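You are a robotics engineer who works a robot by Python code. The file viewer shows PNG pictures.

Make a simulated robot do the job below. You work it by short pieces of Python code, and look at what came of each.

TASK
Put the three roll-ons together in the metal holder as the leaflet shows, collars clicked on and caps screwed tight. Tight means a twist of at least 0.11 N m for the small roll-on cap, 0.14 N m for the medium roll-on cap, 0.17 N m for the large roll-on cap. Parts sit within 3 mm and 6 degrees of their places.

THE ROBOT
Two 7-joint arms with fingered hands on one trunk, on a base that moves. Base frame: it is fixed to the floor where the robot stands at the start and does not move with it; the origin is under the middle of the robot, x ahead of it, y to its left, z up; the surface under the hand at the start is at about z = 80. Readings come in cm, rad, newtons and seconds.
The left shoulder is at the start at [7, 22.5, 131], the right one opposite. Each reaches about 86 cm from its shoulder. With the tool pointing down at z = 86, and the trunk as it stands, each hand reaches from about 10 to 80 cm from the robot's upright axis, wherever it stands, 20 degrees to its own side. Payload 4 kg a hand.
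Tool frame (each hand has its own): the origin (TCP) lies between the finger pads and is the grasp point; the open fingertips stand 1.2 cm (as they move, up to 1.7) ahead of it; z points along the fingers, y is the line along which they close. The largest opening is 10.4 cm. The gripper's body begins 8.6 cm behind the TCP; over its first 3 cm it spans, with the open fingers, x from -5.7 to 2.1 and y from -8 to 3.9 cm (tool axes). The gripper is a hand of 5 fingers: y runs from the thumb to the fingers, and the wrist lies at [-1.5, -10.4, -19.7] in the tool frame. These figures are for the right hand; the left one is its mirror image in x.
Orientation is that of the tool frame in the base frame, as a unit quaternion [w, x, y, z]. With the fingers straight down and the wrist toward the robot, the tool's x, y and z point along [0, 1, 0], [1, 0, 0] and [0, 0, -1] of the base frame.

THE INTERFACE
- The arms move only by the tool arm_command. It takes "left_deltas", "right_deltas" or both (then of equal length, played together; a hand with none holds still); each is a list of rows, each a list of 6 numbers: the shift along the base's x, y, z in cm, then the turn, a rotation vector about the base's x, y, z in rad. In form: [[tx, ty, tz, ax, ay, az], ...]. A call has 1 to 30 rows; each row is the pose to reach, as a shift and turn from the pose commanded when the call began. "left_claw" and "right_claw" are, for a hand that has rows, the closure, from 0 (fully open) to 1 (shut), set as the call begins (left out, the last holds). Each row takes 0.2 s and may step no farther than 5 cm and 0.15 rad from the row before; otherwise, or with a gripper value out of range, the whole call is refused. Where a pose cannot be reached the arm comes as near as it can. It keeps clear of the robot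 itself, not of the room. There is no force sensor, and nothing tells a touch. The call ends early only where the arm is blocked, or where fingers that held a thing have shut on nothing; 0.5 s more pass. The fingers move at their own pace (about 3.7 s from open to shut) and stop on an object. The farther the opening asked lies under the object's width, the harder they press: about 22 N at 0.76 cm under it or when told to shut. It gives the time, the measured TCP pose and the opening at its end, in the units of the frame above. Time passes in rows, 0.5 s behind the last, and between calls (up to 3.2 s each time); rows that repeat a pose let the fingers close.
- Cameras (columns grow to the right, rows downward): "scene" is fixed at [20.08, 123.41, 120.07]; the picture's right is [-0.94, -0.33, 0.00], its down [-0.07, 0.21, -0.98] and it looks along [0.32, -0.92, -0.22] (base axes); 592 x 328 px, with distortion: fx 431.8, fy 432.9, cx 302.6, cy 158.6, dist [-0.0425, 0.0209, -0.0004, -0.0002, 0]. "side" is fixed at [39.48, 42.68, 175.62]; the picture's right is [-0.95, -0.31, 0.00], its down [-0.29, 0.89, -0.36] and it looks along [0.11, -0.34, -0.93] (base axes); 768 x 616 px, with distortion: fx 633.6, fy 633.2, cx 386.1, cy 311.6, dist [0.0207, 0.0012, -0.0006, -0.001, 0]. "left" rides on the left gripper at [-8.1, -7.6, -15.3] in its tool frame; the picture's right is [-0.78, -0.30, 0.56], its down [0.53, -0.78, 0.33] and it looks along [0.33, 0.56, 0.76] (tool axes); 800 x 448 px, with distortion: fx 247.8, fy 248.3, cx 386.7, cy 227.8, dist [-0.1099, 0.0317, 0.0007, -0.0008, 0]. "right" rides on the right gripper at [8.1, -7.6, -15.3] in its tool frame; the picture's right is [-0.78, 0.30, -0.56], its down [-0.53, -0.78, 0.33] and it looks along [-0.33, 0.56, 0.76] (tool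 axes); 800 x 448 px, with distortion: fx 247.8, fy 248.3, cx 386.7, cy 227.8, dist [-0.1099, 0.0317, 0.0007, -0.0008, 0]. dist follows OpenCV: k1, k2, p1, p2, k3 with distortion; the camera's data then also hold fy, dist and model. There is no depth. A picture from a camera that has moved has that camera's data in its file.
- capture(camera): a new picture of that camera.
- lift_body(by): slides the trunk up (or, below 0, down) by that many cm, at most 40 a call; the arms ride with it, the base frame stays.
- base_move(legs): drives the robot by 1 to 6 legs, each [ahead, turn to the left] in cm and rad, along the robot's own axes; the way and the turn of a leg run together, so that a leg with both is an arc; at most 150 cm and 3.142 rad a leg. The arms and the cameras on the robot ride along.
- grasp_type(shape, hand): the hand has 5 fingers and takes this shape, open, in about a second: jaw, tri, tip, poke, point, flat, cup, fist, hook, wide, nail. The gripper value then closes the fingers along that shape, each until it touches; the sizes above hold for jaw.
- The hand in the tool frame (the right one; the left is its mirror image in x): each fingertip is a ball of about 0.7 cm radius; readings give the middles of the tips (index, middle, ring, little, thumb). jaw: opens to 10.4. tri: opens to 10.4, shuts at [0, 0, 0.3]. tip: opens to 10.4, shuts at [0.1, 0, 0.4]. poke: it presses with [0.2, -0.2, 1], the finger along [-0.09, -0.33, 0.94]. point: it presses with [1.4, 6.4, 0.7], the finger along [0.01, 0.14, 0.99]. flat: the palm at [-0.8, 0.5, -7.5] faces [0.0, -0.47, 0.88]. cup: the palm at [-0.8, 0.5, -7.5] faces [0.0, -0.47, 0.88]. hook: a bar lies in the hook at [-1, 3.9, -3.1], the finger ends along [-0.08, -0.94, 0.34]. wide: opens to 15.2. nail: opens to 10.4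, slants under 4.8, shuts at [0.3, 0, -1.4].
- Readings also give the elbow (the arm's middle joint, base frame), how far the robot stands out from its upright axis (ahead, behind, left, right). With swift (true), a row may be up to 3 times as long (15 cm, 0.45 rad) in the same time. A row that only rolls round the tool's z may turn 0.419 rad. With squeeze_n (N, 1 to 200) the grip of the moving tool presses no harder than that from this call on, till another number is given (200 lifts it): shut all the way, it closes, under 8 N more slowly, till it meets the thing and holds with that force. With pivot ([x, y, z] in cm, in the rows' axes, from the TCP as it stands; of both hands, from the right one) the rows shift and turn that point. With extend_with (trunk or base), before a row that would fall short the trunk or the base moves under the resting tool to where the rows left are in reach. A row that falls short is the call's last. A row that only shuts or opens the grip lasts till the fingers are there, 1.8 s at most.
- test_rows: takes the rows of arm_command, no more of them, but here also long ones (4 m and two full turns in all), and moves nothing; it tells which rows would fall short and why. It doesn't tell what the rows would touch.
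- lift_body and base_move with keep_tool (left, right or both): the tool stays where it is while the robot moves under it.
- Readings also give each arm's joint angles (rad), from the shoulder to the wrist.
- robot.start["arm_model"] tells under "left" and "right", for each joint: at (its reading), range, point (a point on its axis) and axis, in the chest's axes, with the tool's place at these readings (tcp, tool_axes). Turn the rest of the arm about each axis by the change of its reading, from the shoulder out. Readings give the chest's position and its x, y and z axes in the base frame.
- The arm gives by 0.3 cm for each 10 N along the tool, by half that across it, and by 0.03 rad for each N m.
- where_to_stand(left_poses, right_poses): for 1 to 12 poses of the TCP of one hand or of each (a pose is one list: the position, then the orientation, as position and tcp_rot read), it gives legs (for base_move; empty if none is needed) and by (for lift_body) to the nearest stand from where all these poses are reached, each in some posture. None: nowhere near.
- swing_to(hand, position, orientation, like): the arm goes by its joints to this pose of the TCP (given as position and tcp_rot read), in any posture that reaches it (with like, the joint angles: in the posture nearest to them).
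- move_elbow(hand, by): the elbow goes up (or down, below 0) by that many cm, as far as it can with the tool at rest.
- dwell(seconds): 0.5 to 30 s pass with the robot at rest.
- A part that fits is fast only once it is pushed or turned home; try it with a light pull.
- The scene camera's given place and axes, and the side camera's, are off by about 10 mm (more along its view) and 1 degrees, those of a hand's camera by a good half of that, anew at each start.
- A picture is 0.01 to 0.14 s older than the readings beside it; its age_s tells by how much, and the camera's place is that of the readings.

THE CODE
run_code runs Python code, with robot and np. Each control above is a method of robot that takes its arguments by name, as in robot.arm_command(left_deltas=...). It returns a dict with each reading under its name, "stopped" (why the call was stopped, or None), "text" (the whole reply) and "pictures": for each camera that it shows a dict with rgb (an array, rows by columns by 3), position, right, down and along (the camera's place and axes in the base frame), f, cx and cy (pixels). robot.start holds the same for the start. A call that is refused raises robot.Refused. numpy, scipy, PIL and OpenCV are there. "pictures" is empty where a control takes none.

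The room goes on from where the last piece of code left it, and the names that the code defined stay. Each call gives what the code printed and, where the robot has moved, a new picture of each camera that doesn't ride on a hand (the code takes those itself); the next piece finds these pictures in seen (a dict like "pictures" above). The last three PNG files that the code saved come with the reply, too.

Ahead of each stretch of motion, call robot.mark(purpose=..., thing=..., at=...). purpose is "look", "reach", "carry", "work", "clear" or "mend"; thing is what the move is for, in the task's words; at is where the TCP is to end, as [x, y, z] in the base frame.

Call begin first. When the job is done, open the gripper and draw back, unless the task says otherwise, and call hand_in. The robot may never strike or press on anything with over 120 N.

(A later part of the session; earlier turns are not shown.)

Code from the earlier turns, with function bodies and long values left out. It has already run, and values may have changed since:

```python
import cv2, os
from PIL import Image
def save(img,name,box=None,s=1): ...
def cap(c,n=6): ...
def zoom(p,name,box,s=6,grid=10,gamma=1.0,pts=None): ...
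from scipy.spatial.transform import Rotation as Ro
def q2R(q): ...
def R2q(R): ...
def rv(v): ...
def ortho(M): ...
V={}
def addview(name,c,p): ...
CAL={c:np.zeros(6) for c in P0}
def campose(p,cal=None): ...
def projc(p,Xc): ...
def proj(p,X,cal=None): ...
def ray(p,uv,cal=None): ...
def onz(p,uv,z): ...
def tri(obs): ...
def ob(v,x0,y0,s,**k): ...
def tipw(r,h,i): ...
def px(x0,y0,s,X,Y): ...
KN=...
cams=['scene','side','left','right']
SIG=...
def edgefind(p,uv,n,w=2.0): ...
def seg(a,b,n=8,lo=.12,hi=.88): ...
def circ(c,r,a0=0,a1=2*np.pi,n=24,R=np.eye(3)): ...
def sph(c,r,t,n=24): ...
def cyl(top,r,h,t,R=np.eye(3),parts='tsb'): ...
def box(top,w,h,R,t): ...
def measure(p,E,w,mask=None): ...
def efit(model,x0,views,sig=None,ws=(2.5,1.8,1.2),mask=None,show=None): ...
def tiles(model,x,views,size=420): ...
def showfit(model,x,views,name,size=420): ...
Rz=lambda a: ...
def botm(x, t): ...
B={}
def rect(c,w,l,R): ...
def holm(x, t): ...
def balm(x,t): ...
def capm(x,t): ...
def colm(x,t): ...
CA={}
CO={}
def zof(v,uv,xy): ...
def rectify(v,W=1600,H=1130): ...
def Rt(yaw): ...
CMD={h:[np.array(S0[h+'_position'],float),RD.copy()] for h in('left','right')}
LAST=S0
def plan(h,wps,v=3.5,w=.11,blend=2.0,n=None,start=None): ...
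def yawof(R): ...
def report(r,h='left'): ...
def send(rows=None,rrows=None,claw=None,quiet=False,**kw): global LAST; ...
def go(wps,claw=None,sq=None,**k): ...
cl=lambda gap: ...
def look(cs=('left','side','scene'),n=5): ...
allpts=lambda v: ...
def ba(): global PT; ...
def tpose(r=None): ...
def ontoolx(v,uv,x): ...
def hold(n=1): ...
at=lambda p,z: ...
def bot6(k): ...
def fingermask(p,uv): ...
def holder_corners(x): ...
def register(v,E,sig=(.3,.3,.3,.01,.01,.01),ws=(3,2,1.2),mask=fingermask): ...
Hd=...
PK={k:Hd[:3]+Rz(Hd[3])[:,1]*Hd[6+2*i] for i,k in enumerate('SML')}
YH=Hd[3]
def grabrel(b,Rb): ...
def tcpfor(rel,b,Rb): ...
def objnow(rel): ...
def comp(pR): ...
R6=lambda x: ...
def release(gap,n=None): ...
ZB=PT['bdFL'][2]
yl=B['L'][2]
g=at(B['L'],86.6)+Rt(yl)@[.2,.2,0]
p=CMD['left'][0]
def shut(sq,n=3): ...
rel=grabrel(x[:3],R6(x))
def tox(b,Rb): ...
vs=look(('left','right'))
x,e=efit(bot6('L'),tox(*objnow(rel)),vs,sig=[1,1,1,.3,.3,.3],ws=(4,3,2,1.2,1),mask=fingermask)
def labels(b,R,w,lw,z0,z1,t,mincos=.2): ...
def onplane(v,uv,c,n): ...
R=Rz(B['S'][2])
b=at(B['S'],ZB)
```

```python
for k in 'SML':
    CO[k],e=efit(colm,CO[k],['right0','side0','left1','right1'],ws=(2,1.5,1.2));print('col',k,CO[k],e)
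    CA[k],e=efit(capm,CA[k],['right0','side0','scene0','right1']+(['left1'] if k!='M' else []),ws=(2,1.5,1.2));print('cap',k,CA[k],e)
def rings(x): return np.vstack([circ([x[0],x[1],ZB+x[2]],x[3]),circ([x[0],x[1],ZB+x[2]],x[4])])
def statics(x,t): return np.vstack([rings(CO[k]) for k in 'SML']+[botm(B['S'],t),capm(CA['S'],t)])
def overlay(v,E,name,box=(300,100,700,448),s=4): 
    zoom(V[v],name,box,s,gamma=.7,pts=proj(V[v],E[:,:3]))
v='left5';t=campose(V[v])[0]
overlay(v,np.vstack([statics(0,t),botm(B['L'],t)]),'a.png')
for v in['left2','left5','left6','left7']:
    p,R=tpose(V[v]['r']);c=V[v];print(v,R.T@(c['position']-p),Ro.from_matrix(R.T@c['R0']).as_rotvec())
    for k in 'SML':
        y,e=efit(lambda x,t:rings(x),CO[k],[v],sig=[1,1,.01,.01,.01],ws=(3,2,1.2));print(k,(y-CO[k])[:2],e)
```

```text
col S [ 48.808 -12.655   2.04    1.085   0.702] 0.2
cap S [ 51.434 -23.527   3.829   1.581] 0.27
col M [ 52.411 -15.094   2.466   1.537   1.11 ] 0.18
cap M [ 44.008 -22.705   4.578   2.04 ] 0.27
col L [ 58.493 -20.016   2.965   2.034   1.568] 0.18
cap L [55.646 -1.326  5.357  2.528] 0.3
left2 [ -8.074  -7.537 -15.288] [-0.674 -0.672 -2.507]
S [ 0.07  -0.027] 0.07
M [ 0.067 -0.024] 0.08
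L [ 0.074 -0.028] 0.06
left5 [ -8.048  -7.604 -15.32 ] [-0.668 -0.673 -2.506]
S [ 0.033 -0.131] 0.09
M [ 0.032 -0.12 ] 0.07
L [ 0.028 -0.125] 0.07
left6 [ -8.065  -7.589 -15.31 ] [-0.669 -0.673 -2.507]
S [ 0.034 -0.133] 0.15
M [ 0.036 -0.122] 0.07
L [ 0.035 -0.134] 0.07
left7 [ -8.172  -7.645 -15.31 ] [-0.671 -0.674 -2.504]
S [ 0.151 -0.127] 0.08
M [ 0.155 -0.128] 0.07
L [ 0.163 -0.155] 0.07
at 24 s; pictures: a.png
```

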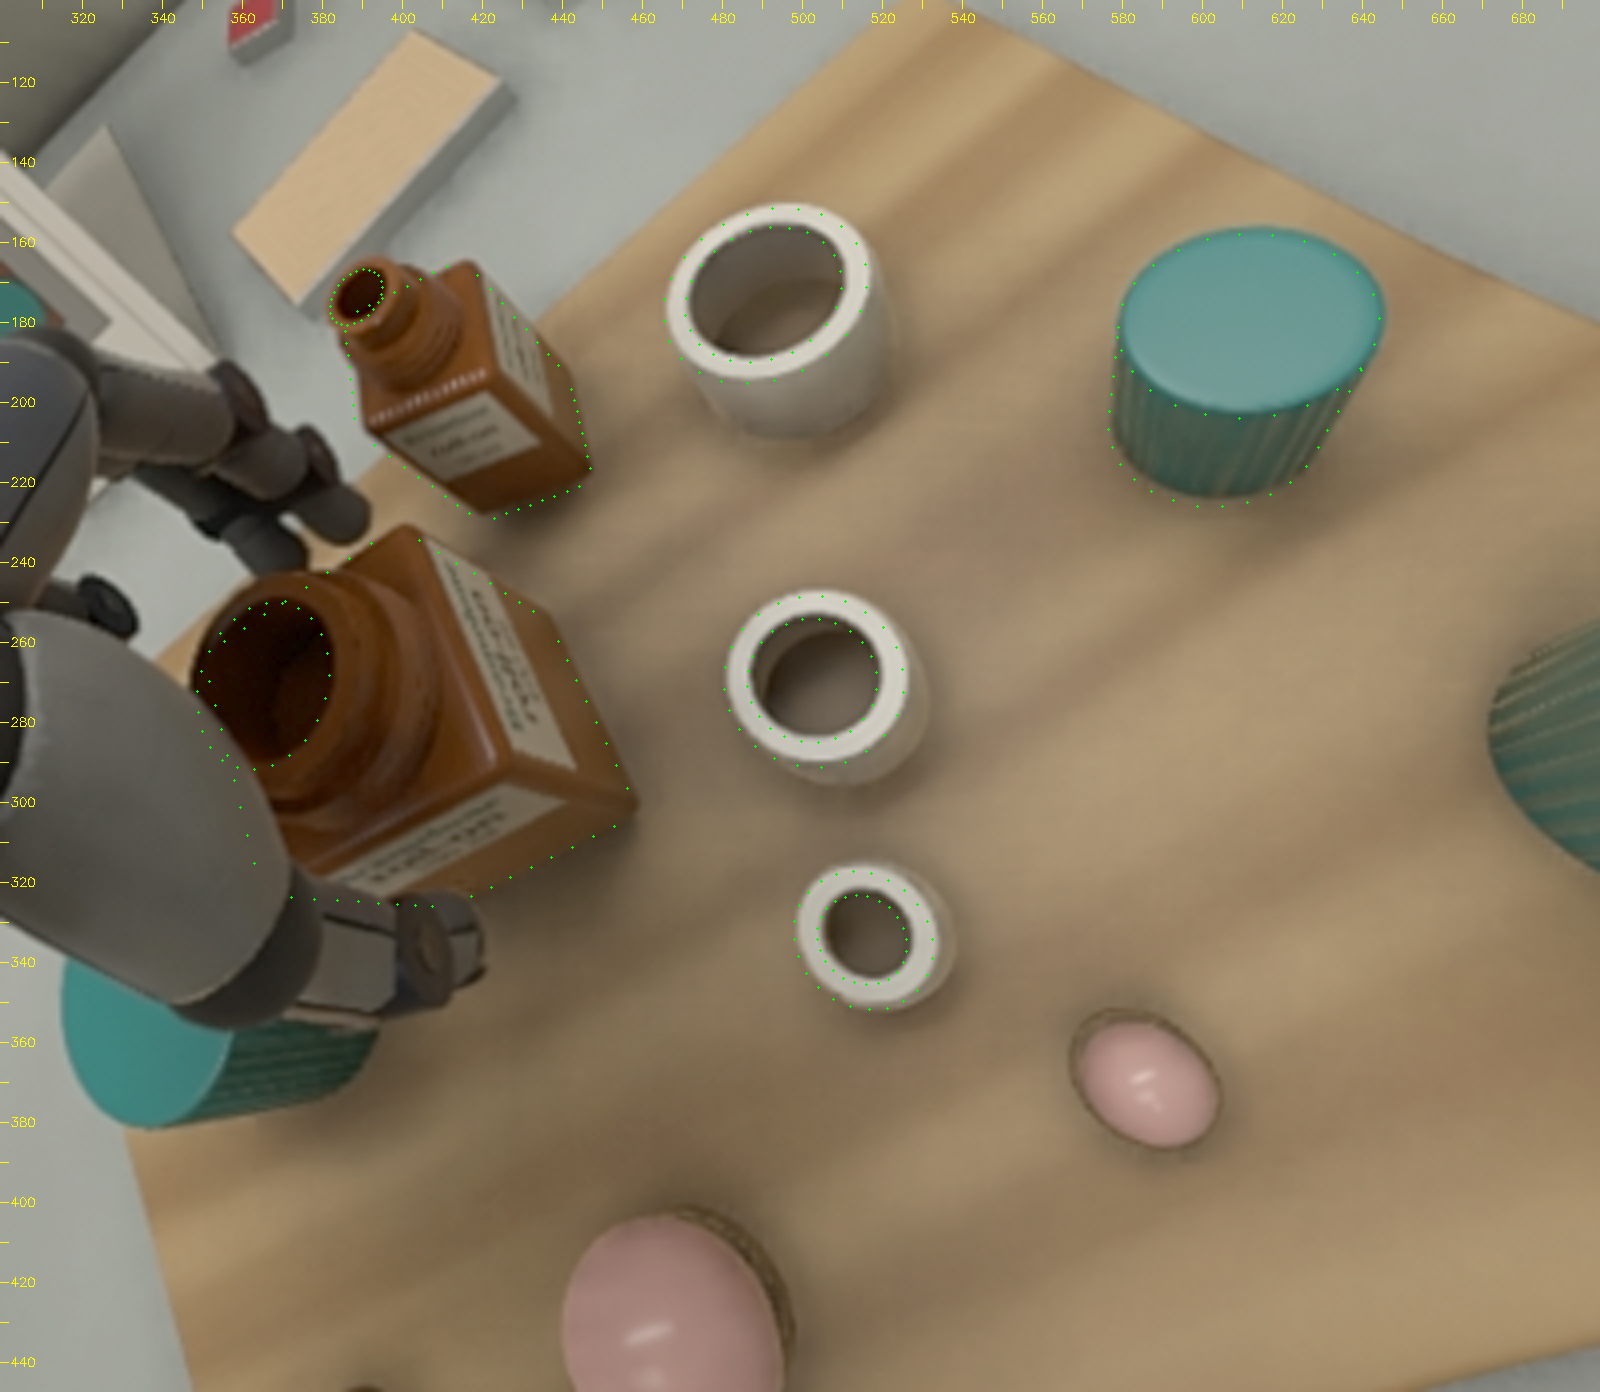

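```python
def measure(p,E,w,mask=None):
    uv=proj(p,E[:,:3]);tg=proj(p,E[:,:3]+.01*E[:,3:6])-uv;tg/=np.linalg.norm(tg,axis=1)[:,None];n=tg[:,::-1]*[1,-1]
    d,ok=edgefind(p,uv,n,w)
    t,R=campose(p);Xc=(E[:,:3]-t)@R;ok&=(Xc[:,2]>0)&(np.hypot(Xc[:,0],Xc[:,1])<1.9*Xc[:,2])
    if E.shape[1]>6: ok&=E[:,6]>.5
    if mask is not None: ok&=mask(p,uv)
    return uv+d[:,None]*n,n,ok
def hitcyl(E,t,b,R,r,z0,z1):
    X=(E[:,:3]-b)@R;T=(t-b)@R;D=T-X;D/=np.linalg.norm(D,axis=1)[:,None]
    s=np.linspace(.25,14,70);Q=X[:,None]+s[None,:,None]*D[:,None]
    return ((np.hypot(Q[...,0],Q[...,1])<r)&(Q[...,2]>z0)&(Q[...,2]<z1)).any(1)
def hitbox(E,t,b,R,w,z0,z1):
    X=(E[:,:3]-b)@R;T=(t-b)@R;D=T-X;D/=np.linalg.norm(D,axis=1)[:,None]
    s=np.linspace(0,16,70);Q=X[:,None]+s[None,:,None]*D[:,None]
    return ((np.abs(Q[...,:2]).max(-1)<w/2)&(Q[...,2]>z0)&(Q[...,2]<z1)).any(1)
RB=dict(S=.8,M=1.25,L=1.75)
def botE(k,b,R,s,t,inholder=False):
    w,hb,ht,ri,lw,z0,z1=s
    E=np.vstack([box(b+hb*R[:,2],w,hb,R,t),labels(b,R,w,lw,z0,z1,t)])
    vis=~(hitcyl(E,t,b,R,RB[k]+.15,hb,ht+.1)|hitcyl(E,t,b,R,RB[k]+.42,hb+.1,hb+1.3))
    if inholder: vis&=E[:,2]>Hd[2]+.15
    C=circ(b+ht*R[:,2],ri,R=R)
    return np.vstack([np.c_[E,vis],np.c_[C,np.ones(len(C))]])
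_fm=fingermask
def fingermask(p,uv): return _fm(p,uv) if 'left_position' in p['r'] else np.ones(len(uv),bool)
def tiles(model,x,views,size=420):
    T=[]
    for v in views:
        p=V[v];E=model(x,campose(p)[0]);uv=proj(p,E[:,:3]);c=(uv.min(0)+uv.max(0))/2;hw=(uv.max(0)-uv.min(0)).max()*.7+6;s=size/2/hw
        if E.shape[1]>6: uv=uv[E[:,6]>.5]
        uv=uv[fingermask(p,uv)]
        A=np.array([[s,0,size/2-s*c[0]],[0,s,size/2-s*c[1]]]);im=cv2.warpAffine(p['rgb'],A,(size,size),flags=cv2.INTER_CUBIC);im=(255*(im/255.)**.7).astype(np.uint8)
        for q in uv: cv2.circle(im,tuple(np.round((q*s+A[:,2])*16).astype(int).tolist()),24,(0,255,0),-1,cv2.LINE_AA,4)
        cv2.putText(im,v,(4,14),0,.5,(255,255,0),1);T.append(im)
    return np.hstack(T)
RS=(.15,.15,.1,.003,.003,.003)
for v in['left2','left5','left6','left7']: print(register(v,np.vstack([rings(CO[k]) for k in 'SML']+[capm(CA['S'],campose(V[v])[0])]),RS))
BS={};ims=[]
for k,lab,views in[('L',(4.4,3.3,6.2),['left5','right1','right0','side0','left0','left1']),('S',(2.45,2.5,5.25),['left5','left2','left7','right1','right0','side0','left0','left1']),('M',(3.4,2.9,5.7),['left1','right1','right0','side0','left0','scene0'])]:
    m=lambda x,t:botE(k,at(x,ZB),Rz(x[2]),x[3:],t)
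    y,e=efit(m,[*B[k],*lab],views,mask=fingermask,ws=(2,1.5,1.2,1));print(k,y,e);BS[k]=y[3:];B[k]=y[:7];ims.append(tiles(m,y,views[:4]))
Image.fromarray(np.vstack(ims)).save('a.png')
def bot6(k,inh=False): return lambda x,t:botE(k,np.array(x[:3]),R6(x),BS[k],t,inh)
x,e=efit(bot6('L'),[56.35,-8.9,83.15,0,0,yl],['left7','right7'],sig=[1,1,1,.3,.3,.3],ws=(2,1.5,1.2,1),mask=fingermask);print(x,e)
showfit(bot6('L'),x,['left7','right7'],'b.png',600)
```

```text
(array([ 0.119,  0.068, -0.096,  0.002, -0.006,  0.002]), np.float64(0.3079154877590773))
(array([ 0.007,  0.125, -0.022,  0.001, -0.004,  0.001]), np.float64(0.17966547163781835))
(array([ 0.019,  0.115, -0.018,  0.   , -0.005,  0.001]), np.float64(0.1789083038061156))
(array([ 0.047,  0.223, -0.017,  0.   , -0.002, -0.001]), np.float64(0.17775810136446674))
L [56.402 -8.891 -0.245  5.024  6.655  8.763  1.376  4.374  3.451  6.169] 0.25
S [ 62.046 -14.332  -0.505   3.11    5.658   7.747   0.612   2.476   2.446   5.153] 0.25
M [62.738 -5.843 -0.207  4.04   6.204  8.376  0.965  3.353  3.06   5.813] 0.25
[56.251 -8.925 83.412  0.006 -0.017 -0.262] 0.28
at 24 s; pictures: a.png, b.png
```

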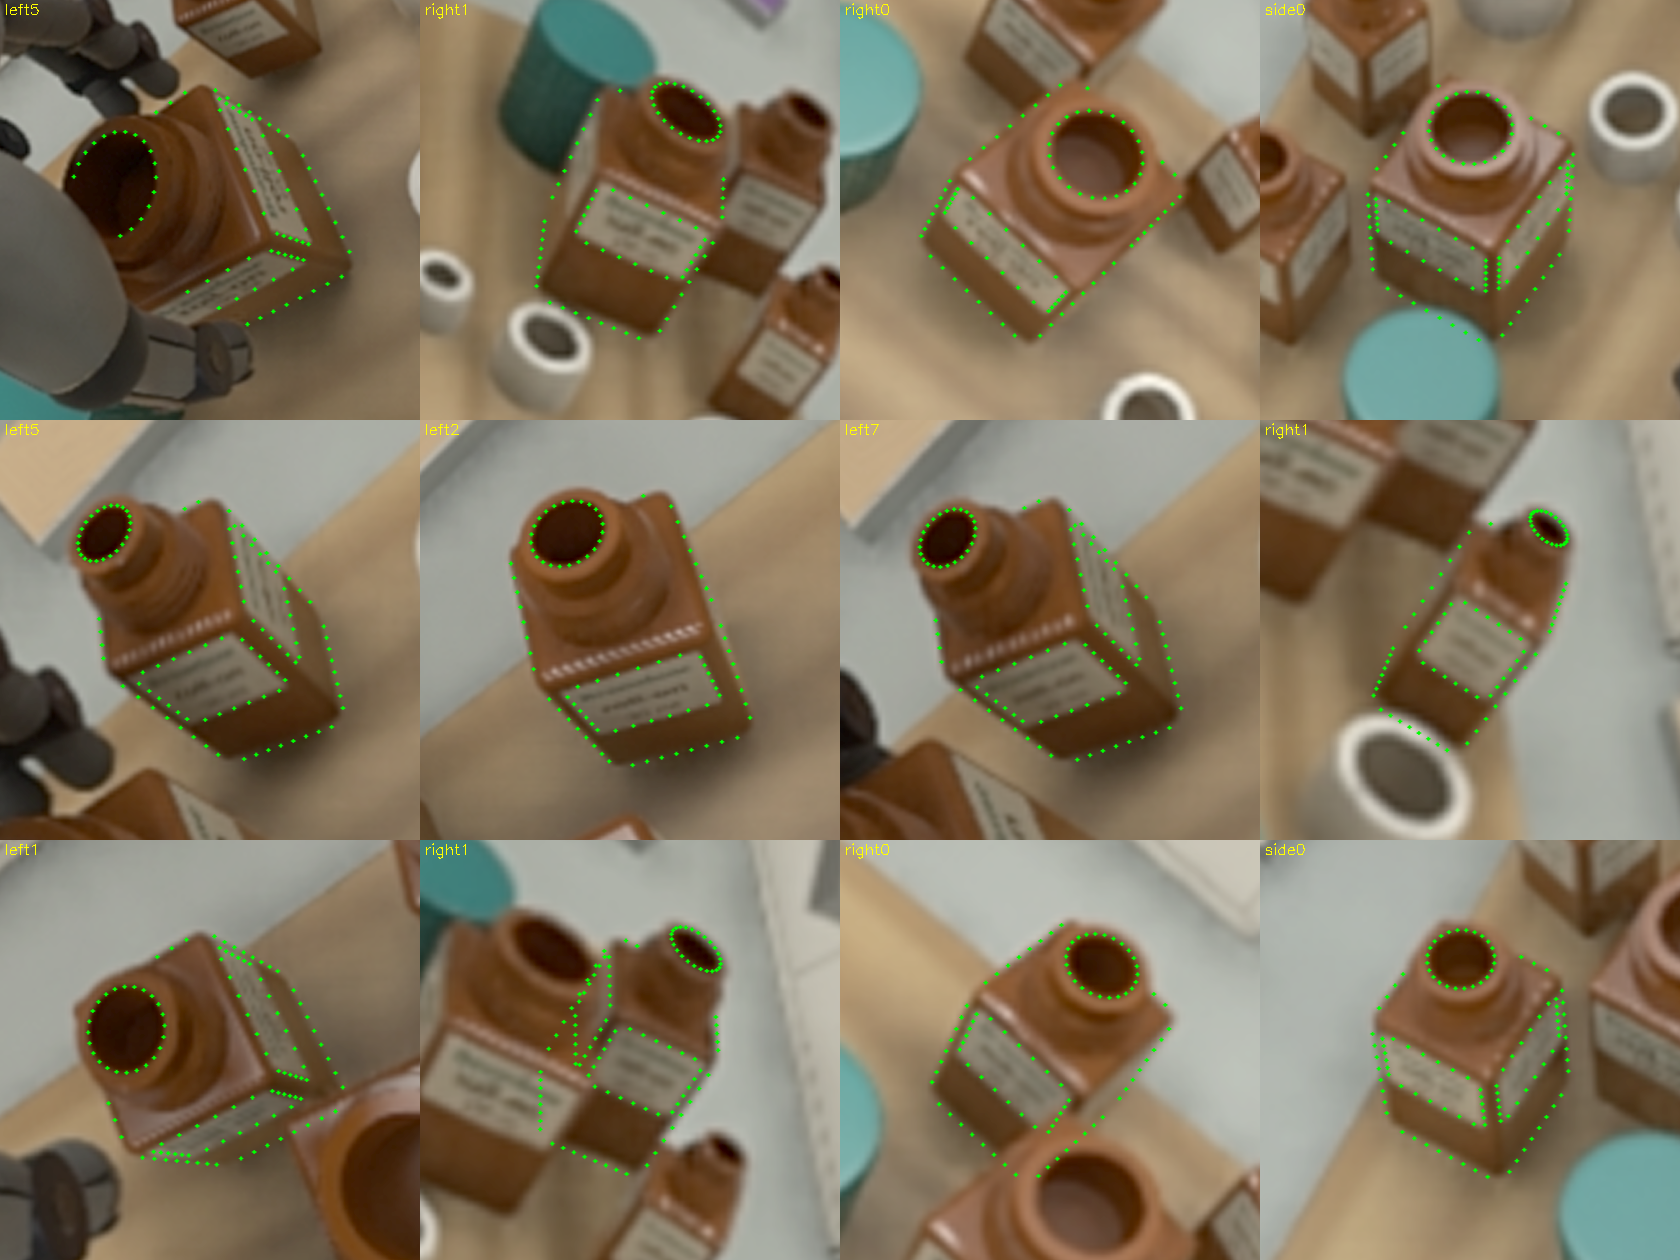

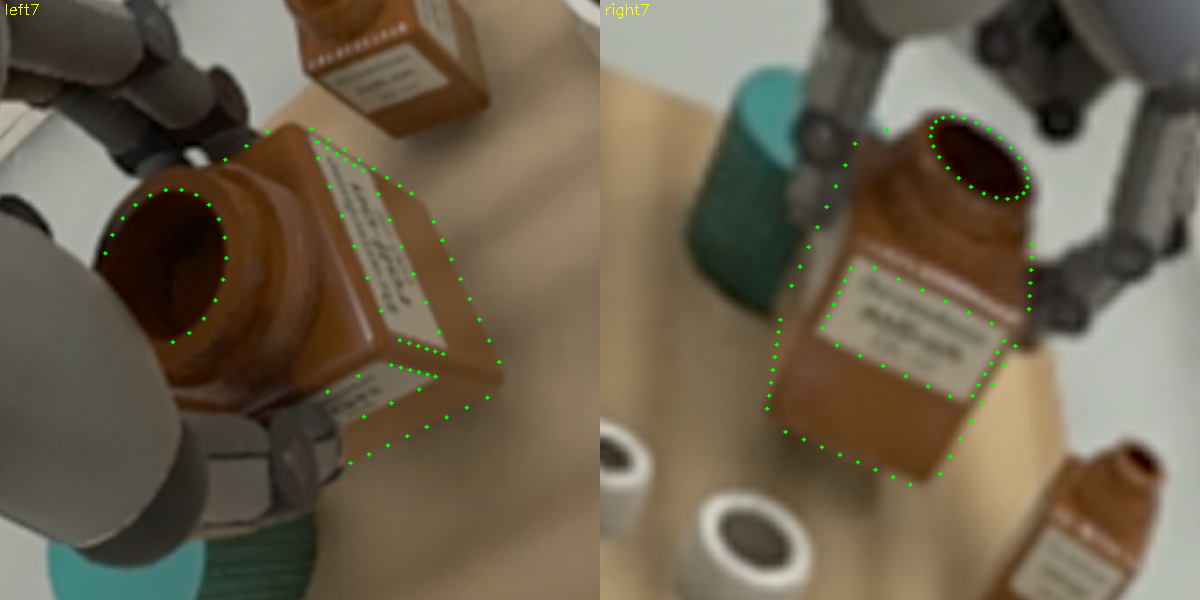

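```python
CT=np.array([-8.09,-7.6,-15.31]);CR=rv([-.670,-.673,-2.506])
def vpose(v):
    p=V[v];t,R=campose(p);d=CAL['left'];R0=R@rv(d[3:]).T;t0=t-R0@d[:3];Rt_=R0@CR.T;return t0-Rt_@CT,Rt_
def relv(v,b,Rb):
    p,R=vpose(v);return R.T@(np.array(b)-p),R.T@Rb
def objv(v,rel):
    p,R=vpose(v);return p+R@rel[0],R@rel[1]
def compv(v,pR):
    p,R=vpose(v);c=V[v]['cmd'];return pR[0]+c[0]-p,c[1]@R.T@pR[1]
rel=relv('left7',x[:3],R6(x));print(rel[0],vpose('left7')[0],tpose()[0])
p1,R1=tcpfor(rel,at(PK['L'],84.4),Rz(YH));p=CMD['left'][0]
go([(at(p,95),yl,2.),(at(p1,94.5),R1),(p1,R1,1.5)])
vs=look(('left','scene'))
def holE(t,occ=()):
    E=holm(Hd,t);vis=np.ones(len(E),bool)
    for b,R,w,h in occ: vis&=~hitbox(E,t,b,R,w+.5,-.2,h)
    return np.c_[E,vis]
INH={'M':at(PK['M'],81.15)}
def occs(): return [(b,Rz(YH),BS[k][0],BS[k][2]+1) for k,b in INH.items()]
def heldfit(k,vs,inh=False):
    global rel
    b,Rb=objv(vs[0],rel)
    print(register(vs[0],holE(campose(V[vs[0]])[0],occs()+[(b,Rb,BS[k][0],BS[k][2])]),RS))
    x0=tox(*objv(vs[0],rel))
    x,e=efit(bot6(k,inh),x0,vs,sig=[1,1,1,.3,.3,.3],ws=(2,1.5,1.2,1),mask=fingermask);print(x0,x,e,PK[k],'hand-cmd',vpose(vs[0])[0]-CMD['left'][0])
    showfit(bot6(k,inh),x,vs,'a.png',750);rel=relv(vs[0],x[:3],R6(x));return x
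x=heldfit('L',vs)
```

```text
[-0.387 -0.207  5.652] [56.528 -8.623 89.067] [56.72 -8.7  89.12]
t 27.7 stop None pos [58.51, 26.59, 90.21] err [-0.066  0.077  0.163] rerr [0.003 0.004 0.001] gap 4.04
['left8', 'scene8']
(array([0.003, 0.065, 0.013, 0.   , 0.   , 0.001]), np.float64(0.06653454280085086))
[58.182 26.183 84.426  0.005  0.003  0.018] [58.231 26.177 84.255 -0.001  0.015  0.029] 0.25 [58.311 26.086 83.626] hand-cmd [-0.115  0.066  0.028]
at 28 s; pictures: scene, side, a.png
```

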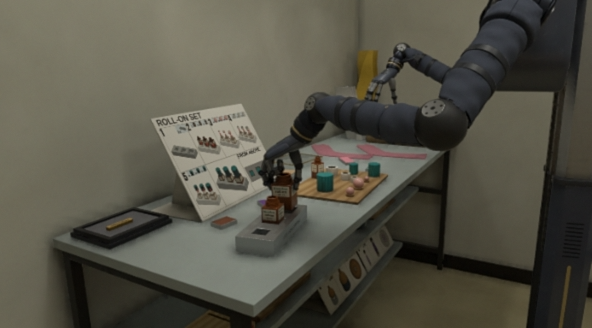

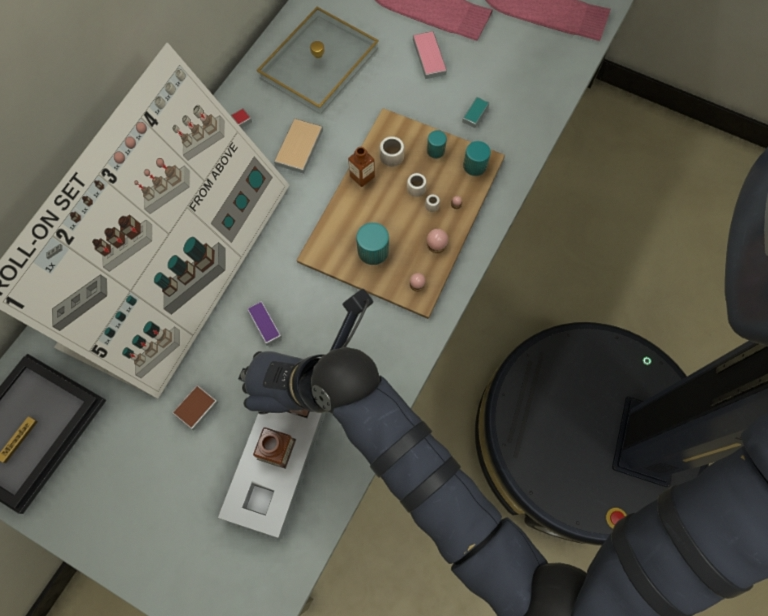

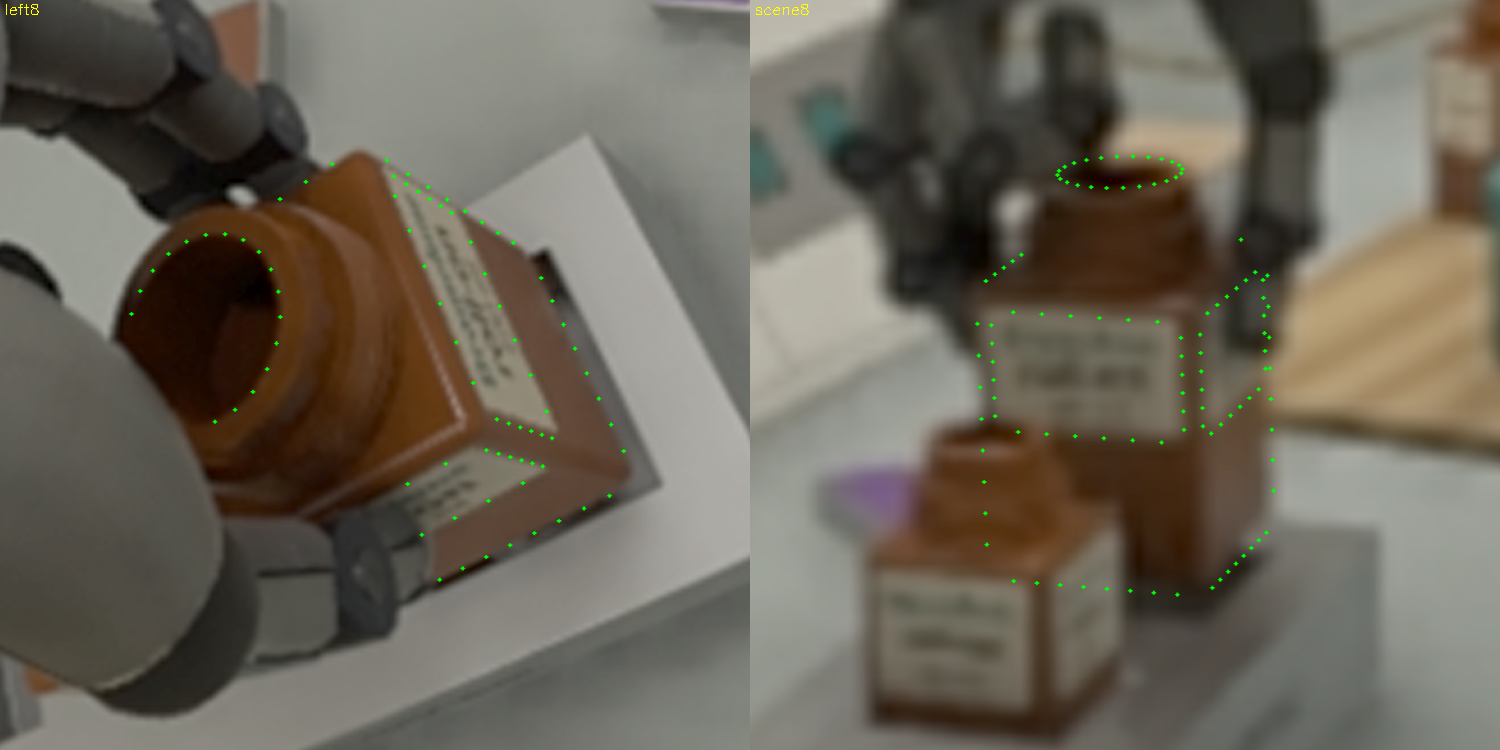

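```python
def compv(v,pR,a=.5):
    p,R=vpose(v);c=V[v]['cmd'];return pR[0]+a*(c[0]-p),rv(a*Ro.from_matrix(c[1]@R.T).as_rotvec())@pR[1]
def insert(k,vs):
    w1=compv(vs[0],tcpfor(rel,at(PK[k],83.9),Rz(YH)));w2=compv(vs[0],tcpfor(rel,at(PK[k],81.1),Rz(YH)))
    go([(*w1,.3),(*w2,.7)],blend=1)
insert('L',vs)
vs=look(('left','scene'));x=heldfit('L',vs,True)
```

```text
t 29.2 stop None pos [58.63, 26.42, 87.16] err [ 0.115 -0.03   0.252] rerr [-0.002  0.003  0.   ] gap 4.04
['left9', 'scene9']
(array([ 0.03 ,  0.051, -0.013,  0.   ,  0.001,  0.001]), np.float64(0.05224857753419104))
[58.312 26.034 81.268 -0.    -0.     0.019] [58.297 26.076 81.224  0.004  0.003  0.017] 0.22 [58.311 26.086 83.626] hand-cmd [-0.059 -0.018  0.182]
at 29 s; pictures: scene, side, a.png
```

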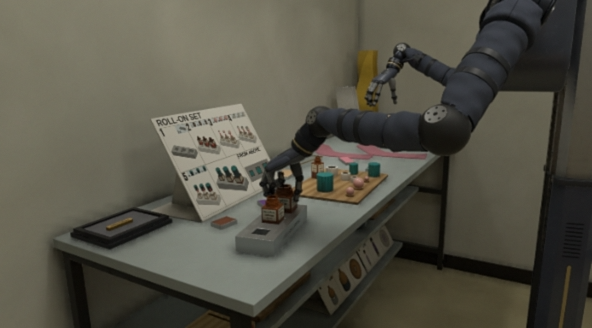

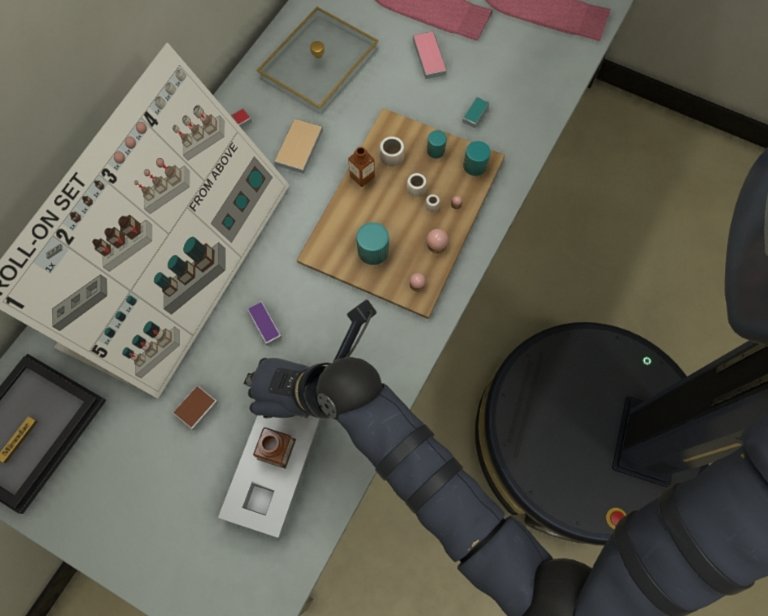

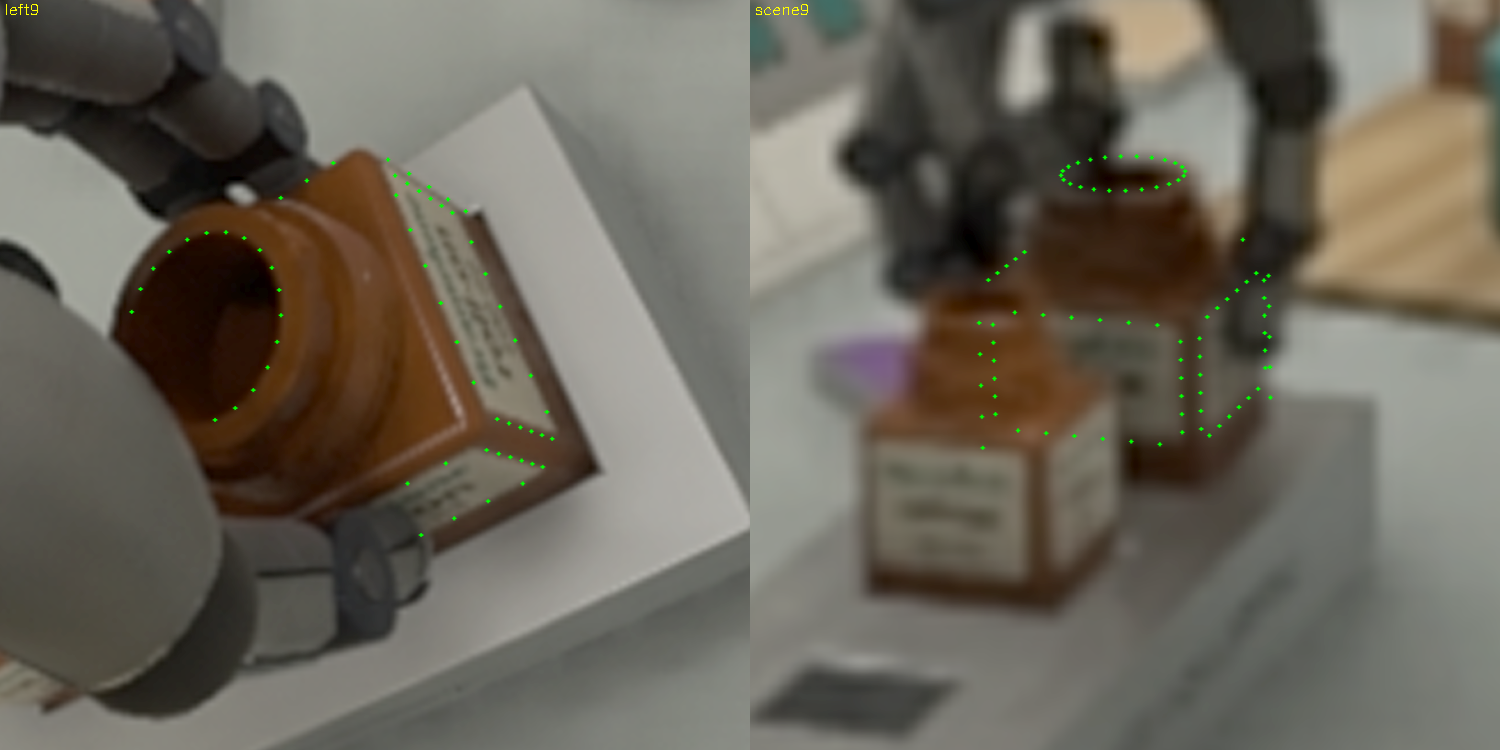

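```python
INH['L']=x[:3].copy()
robot.mark(purpose='clear',thing='large roll-on bottle',at=at(CMD['left'][0],94).tolist())
release(6.5)
ys=B['S'][2];g=at(B['S'],85.5)+Rt(ys)@[0,.2,0]
robot.mark(purpose='reach',thing='small roll-on bottle',at=g.tolist())
p=CMD['left'][0]
go([(at(p,94.5),YH,2.5),(at(g,94),ys),(at(g,90),ys,2.),(g,ys,1.5)])
vs=look(('left','right','side','scene'))
print(register(vs[0],np.vstack([rings(CO[k]) for k in 'SML']+[capm(CA['S'],campose(V[vs[0]])[0])]),RS))
x,e=efit(bot6('S'),[*at(B['S'],ZB),0,0,ys],vs[:2],sig=[1,1,1,.3,.3,.3],ws=(2,1.2,1),mask=fingermask);print(x,e,relv(vs[0],x[:3],R6(x))[0])
showfit(bot6('S'),x,vs[:2],'a.png',750)
```

```text
t 30.7 stop None pos [58.48, 26.4, 87.01] err [-0.035 -0.05   0.102] rerr [-0.002  0.003  0.   ] gap 6.6
t 35.4 stop None pos [62.27, -14.41, 85.59] err [0.049 0.019 0.09 ] rerr [-0.002  0.003  0.005] gap 6.59
['left10', 'right10', 'side10', 'scene10']
(array([-0.031,  0.023,  0.038, -0.004,  0.008, -0.003]), np.float64(0.3011520851723154))
[ 61.909 -14.329  81.033   0.012  -0.018  -0.524] 0.23 [-0.168 -0.189  4.375]
at 35 s; pictures: scene, side, a.png
```

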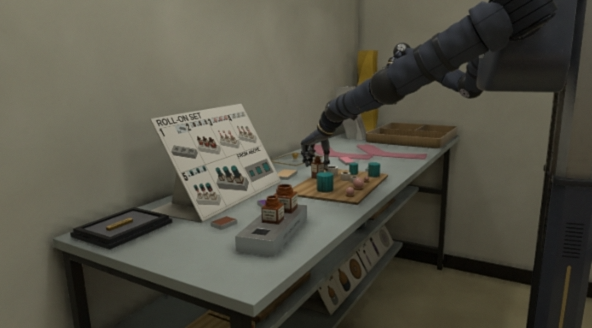

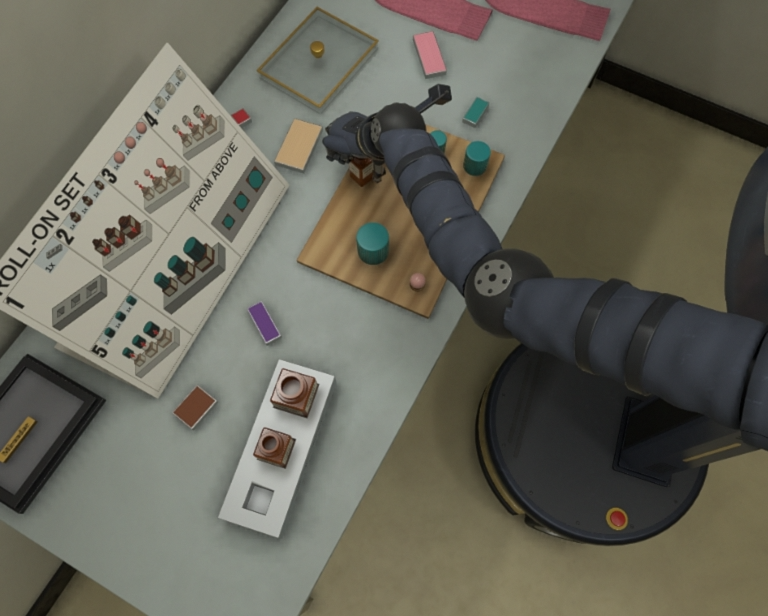

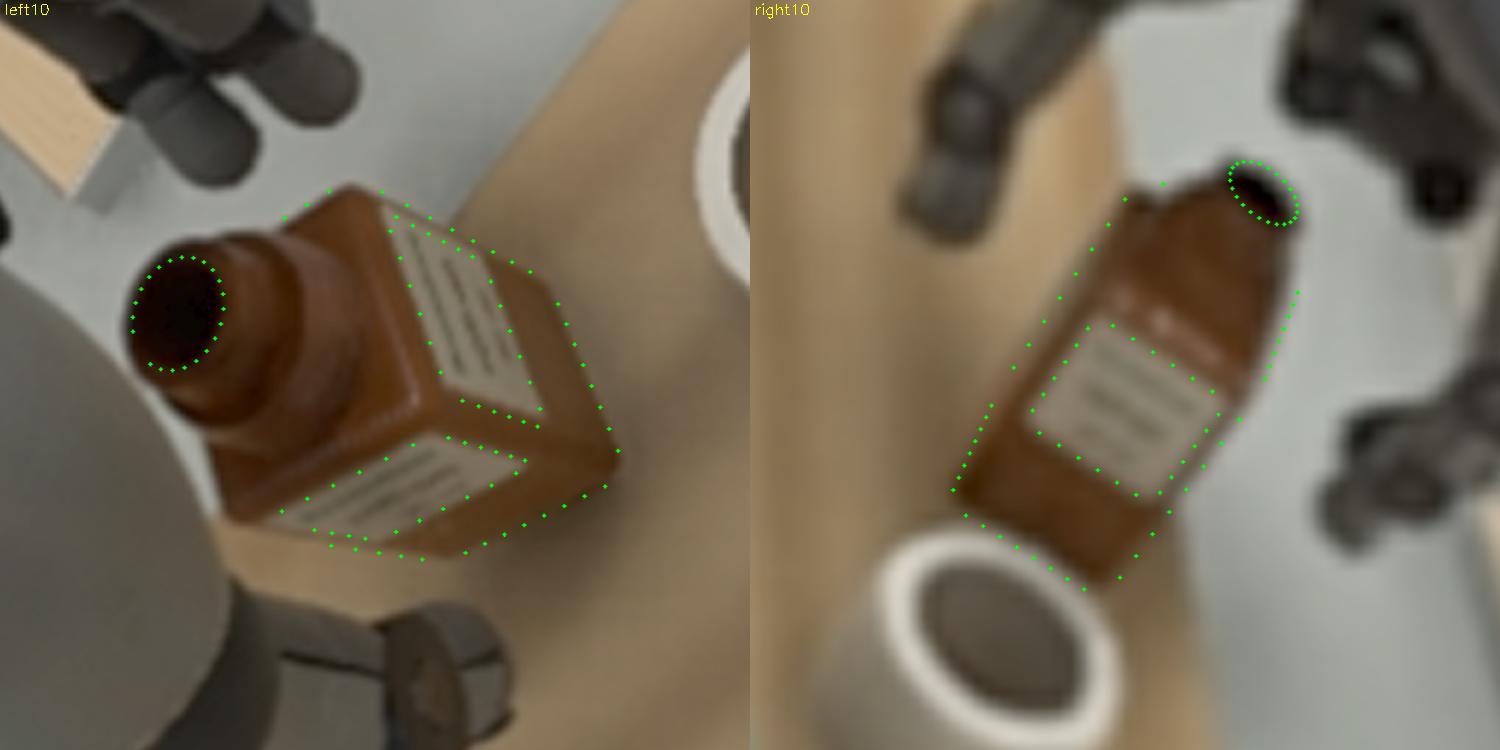

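```python
import time
OBJ={}
def addobj(n,model,x,views): OBJ[n]=dict(m=model,x=np.array(x,float),v=views)
LB=['left0','left1','left2','left5','left7','left10'];OT=['right0','right1','side0']
bc=(PT['bdFL']+PT['bdNR'])/2;d=PT['bdFL']-PT['bdNL']
def rect2(c,w,l,R,n=16):
    q=[np.array(c)+R@np.array([sx*w,sy*l,0])/2 for sx,sy in[(1,-1),(1,1),(-1,1),(-1,-1)]]
    return np.vstack([seg(q[i],q[(i+1)%4],n,.04,.96) for i in range(4)])
def rectsil(x,t,z):
    E=rect2([x[0],x[1],z],x[3],x[4],Rz(x[2]));nrm=np.cross(E[:,3:6],[0,0,1]);return np.c_[E,((t-E[:,:3])*nrm).sum(1)<0]
addobj('board',lambda x,t,zb:rectsil(x,t,zb),[bc[0],bc[1],np.arctan2(d[1],d[0]),np.linalg.norm(d),np.linalg.norm(PT['bdFL']-PT['bdFR'])],LB+OT+['left3','left8','left9','scene0'])
wc=(PT['wFL']+PT['wNR'])/2;d=PT['wFL']-PT['wFR']
addobj('block',lambda x,t,zb:rectsil(x,t,x[5]),[wc[0],wc[1],np.arctan2(-d[0],d[1]),5.3,np.linalg.norm(d),wc[2]],LB+OT)
def holg(x,t,zb): return holm(x,t)
addobj('holder',holg,Hd,['side1','left0','right0','scene0','left3','left4','left8','left9'])
for k in 'SML':
    addobj('co'+k,lambda x,t,zb:np.vstack([circ([x[0],x[1],zb+x[2]],x[3]),circ([x[0],x[1],zb+x[2]],x[4])]),CO[k],LB[1:]+OT)
    addobj('ca'+k,lambda x,t,zb:cyl([x[0],x[1],zb+x[2]],x[3],x[2],t),CA[k],LB+OT+['scene0'])
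    addobj('bo'+k,(lambda k:lambda x,t,zb:botE(k,at(x,zb),Rz(x[2]),x[3:],t))(k),[*B[k][:3],*BS[k]],dict(S=LB,M=LB[:2],L=LB[:4])[k]+OT)
V['left10']['d']=np.zeros(6);V['left4']['d']=np.zeros(6)
def gba(ws=(2.5,1.8,1.2,1,1)):
    global ZB
    hv=sorted({v for o in OBJ.values() for v in o['v'] if V[v]['cam'] in('left','right')});ix={};n=1
    for key,l in[(c,6) for c in cams]+[(v,6) for v in hv]+[(k,len(o['x'])) for k,o in OBJ.items()]: ix[key]=np.arange(n,n+l);n+=l
    for v in hv: V[v]['d']=V[v].get('d',0)+np.zeros(6)
    for w in ws:
        M={(k,v):measure(V[v],o['m'](o['x'],campose(V[v])[0],ZB),w,fingermask) for k,o in OBJ.items() for v in o['v']}
        for it in range(2):
            H=np.eye(n)*1e-3;g=np.zeros(n);allr=[]
            for (k,v),(q,nn,ok) in M.items():
                if ok.sum()<4: continue
                o=OBJ[k];p=V[v];t=campose(p)[0];E=o['m'](o['x'],t,ZB)
                if len(E)!=len(q): continue
                res=lambda E,cal=None:((proj(p,E[:,:3],cal)-q)*nn).sum(1)[ok]
                r=res(E);e=1e-4;J=[(res(o['m'](o['x'],t,ZB+e))-r)/e]+[(res(o['m'](o['x']+e*u,t,ZB))-r)/e for u in np.eye(len(o['x']))]
                Jc=[(res(E,{p['cam']:CAL[p['cam']]+1e-5*u})-r)/1e-5 for u in np.eye(6)];J+=Jc;ii=np.r_[0,ix[k],ix[p['cam']]]
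                if v in ix: J+=Jc;ii=np.r_[ii,ix[v]]
                J=np.array(J).T;W=1/(1+(r/.5)**2)/.8**2;H[np.ix_(ii,ii)]+=J.T@(J*W[:,None]);g[ii]+=J.T@(W*r);allr+=list(r)
            for v,X,uv,sg in KN:
                p=dict(V[v]);p['d']=0;r=proj(p,X)-uv;J=np.array([(proj(p,X,{p['cam']:CAL[p['cam']]+1e-5*u})-uv-r)/1e-5 for u in np.eye(6)]).T;ii=ix[p['cam']];H[np.ix_(ii,ii)]+=J.T@J/sg**2;g[ii]+=J.T@r/sg**2
            for key,val,sg in[(c,CAL[c],np.array(SIG[c])) for c in cams]+[(v,V[v]['d'],np.array([.05,.05,.05,.0012,.0012,.0012])) for v in hv]:
                H[ix[key],ix[key]]+=1/sg**2;g[ix[key]]+=val/sg**2
            dx=-np.linalg.solve(H,g);ZB+=dx[0]
            for c in cams: CAL[c]=CAL[c]+dx[ix[c]]
            for v in hv: V[v]['d']=V[v]['d']+dx[ix[v]]
            for k,o in OBJ.items(): o['x']=o['x']+dx[ix[k]]
        print(w,np.median(np.abs(allr)),ZB)
    print(CAL);[print(v,V[v]['d'][:3],V[v]['d'][3:]*1000) for v in hv];[print(k,o['x']) for k,o in OBJ.items()]
t0=time.time();gba();print(time.time()-t0)
for v,X,uv,sg in KN: print(v,proj(V[v],X)-uv)
def allE(v): 
    o=[o['m'](o['x'],campose(V[v])[0],ZB) for o in OBJ.values() if v in o['v']];return np.vstack([E[:,:6] if E.shape[1]==6 else E[E[:,6]>.5,:6] for E in o])
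overlay('left10',allE('left10'),'a.png',(300,100,800,448),3)
```

```text
2.5 0.2042384443759678 80.9164196553615
1.8 0.1833622183476077 80.94213169291123
1.2 0.17968274901621284 80.94513403446653
1 0.1428369768839753 80.94595917240169
1 0.13427055252523026 80.95165956336552
{'scene': array([ 0.477, -0.332, -0.42 , -0.001,  0.004,  0.012]), 'side': array([ 0.278, -0.01 , -0.405, -0.003,  0.003, -0.002]), 'left': array([ 0.14 , -0.072,  0.193,  0.006, -0.011, -0.004]), 'right': array([ 0.005, -0.359,  0.396,  0.004,  0.002,  0.003])}
left0 [ 0.033 -0.034  0.032] [ 0.743 -0.297  0.272]
left1 [-0.024 -0.039 -0.019] [ 0.077 -0.087 -0.178]
left10 [ 0.041 -0.045 -0.03 ] [-0.261  0.801 -0.547]
left2 [ 0.011 -0.017 -0.006] [0.816 0.421 0.091]
left3 [-0.035  0.014  0.022] [-0.235 -0.532 -0.08 ]
left4 [ 0.015  0.044 -0.021] [-0.515  0.235  0.025]
left5 [-0.064  0.019  0.018] [ 0.196 -1.195  0.657]
left7 [-0.005  0.096  0.006] [-1.156 -0.163  0.071]
left8 [-0.008 -0.007  0.001] [ 0.107 -0.097 -0.054]
left9 [ 0.029 -0.016 -0.008] [ 0.208  0.441 -0.408]
right0 [ 0.008 -0.02   0.007] [0.855 0.274 0.406]
right1 [-0.01   0.025 -0.004] [-0.902 -0.205 -0.262]
board [ 53.418 -11.269  -0.115  23.806  33.762]
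block [ 82.463 -17.209  -0.009  -9.594   9.266  81.055]
holder [58.265 33.475 83.539  0.019  8.923 23.908  7.984  3.52   0.814  4.39  -7.408  5.418]
coS [ 48.873 -12.73    1.843   1.079   0.717]
caS [ 51.485 -23.586   3.684   1.596]
boS [ 62.106 -14.397  -0.507   3.133   5.453   7.564   0.615   2.492   2.28    4.986]
coM [ 52.47  -15.16    2.3     1.531   1.128]
caM [ 44.072 -22.732   4.382   2.041]
boM [62.813 -5.907 -0.21   4.064  5.97   8.147  0.969  3.354  2.832  5.585]
coL [ 58.551 -20.094   2.801   2.027   1.581]
caL [55.704 -1.388  5.137  2.555]
boL [56.464 -8.949 -0.247  5.052  6.443  8.563  1.38   4.384  3.276  5.993]
3.6728620529174805
side0 [0.167 0.456]
side0 [ 1.499 -0.123]
scene0 [0.192 0.139]
left0 [-0.591  1.13 ]
left0 [ 0.737 -0.368]
left0 [-0.549  0.571]
left0 [-1.555 -0.622]
right0 [-0.186  0.266]
right0 [-0.463 -0.189]
right0 [-0.016  0.703]
right0 [1.51  1.169]
scene1 [-0.648 -0.126]
at 35 s; pictures: a.png
```

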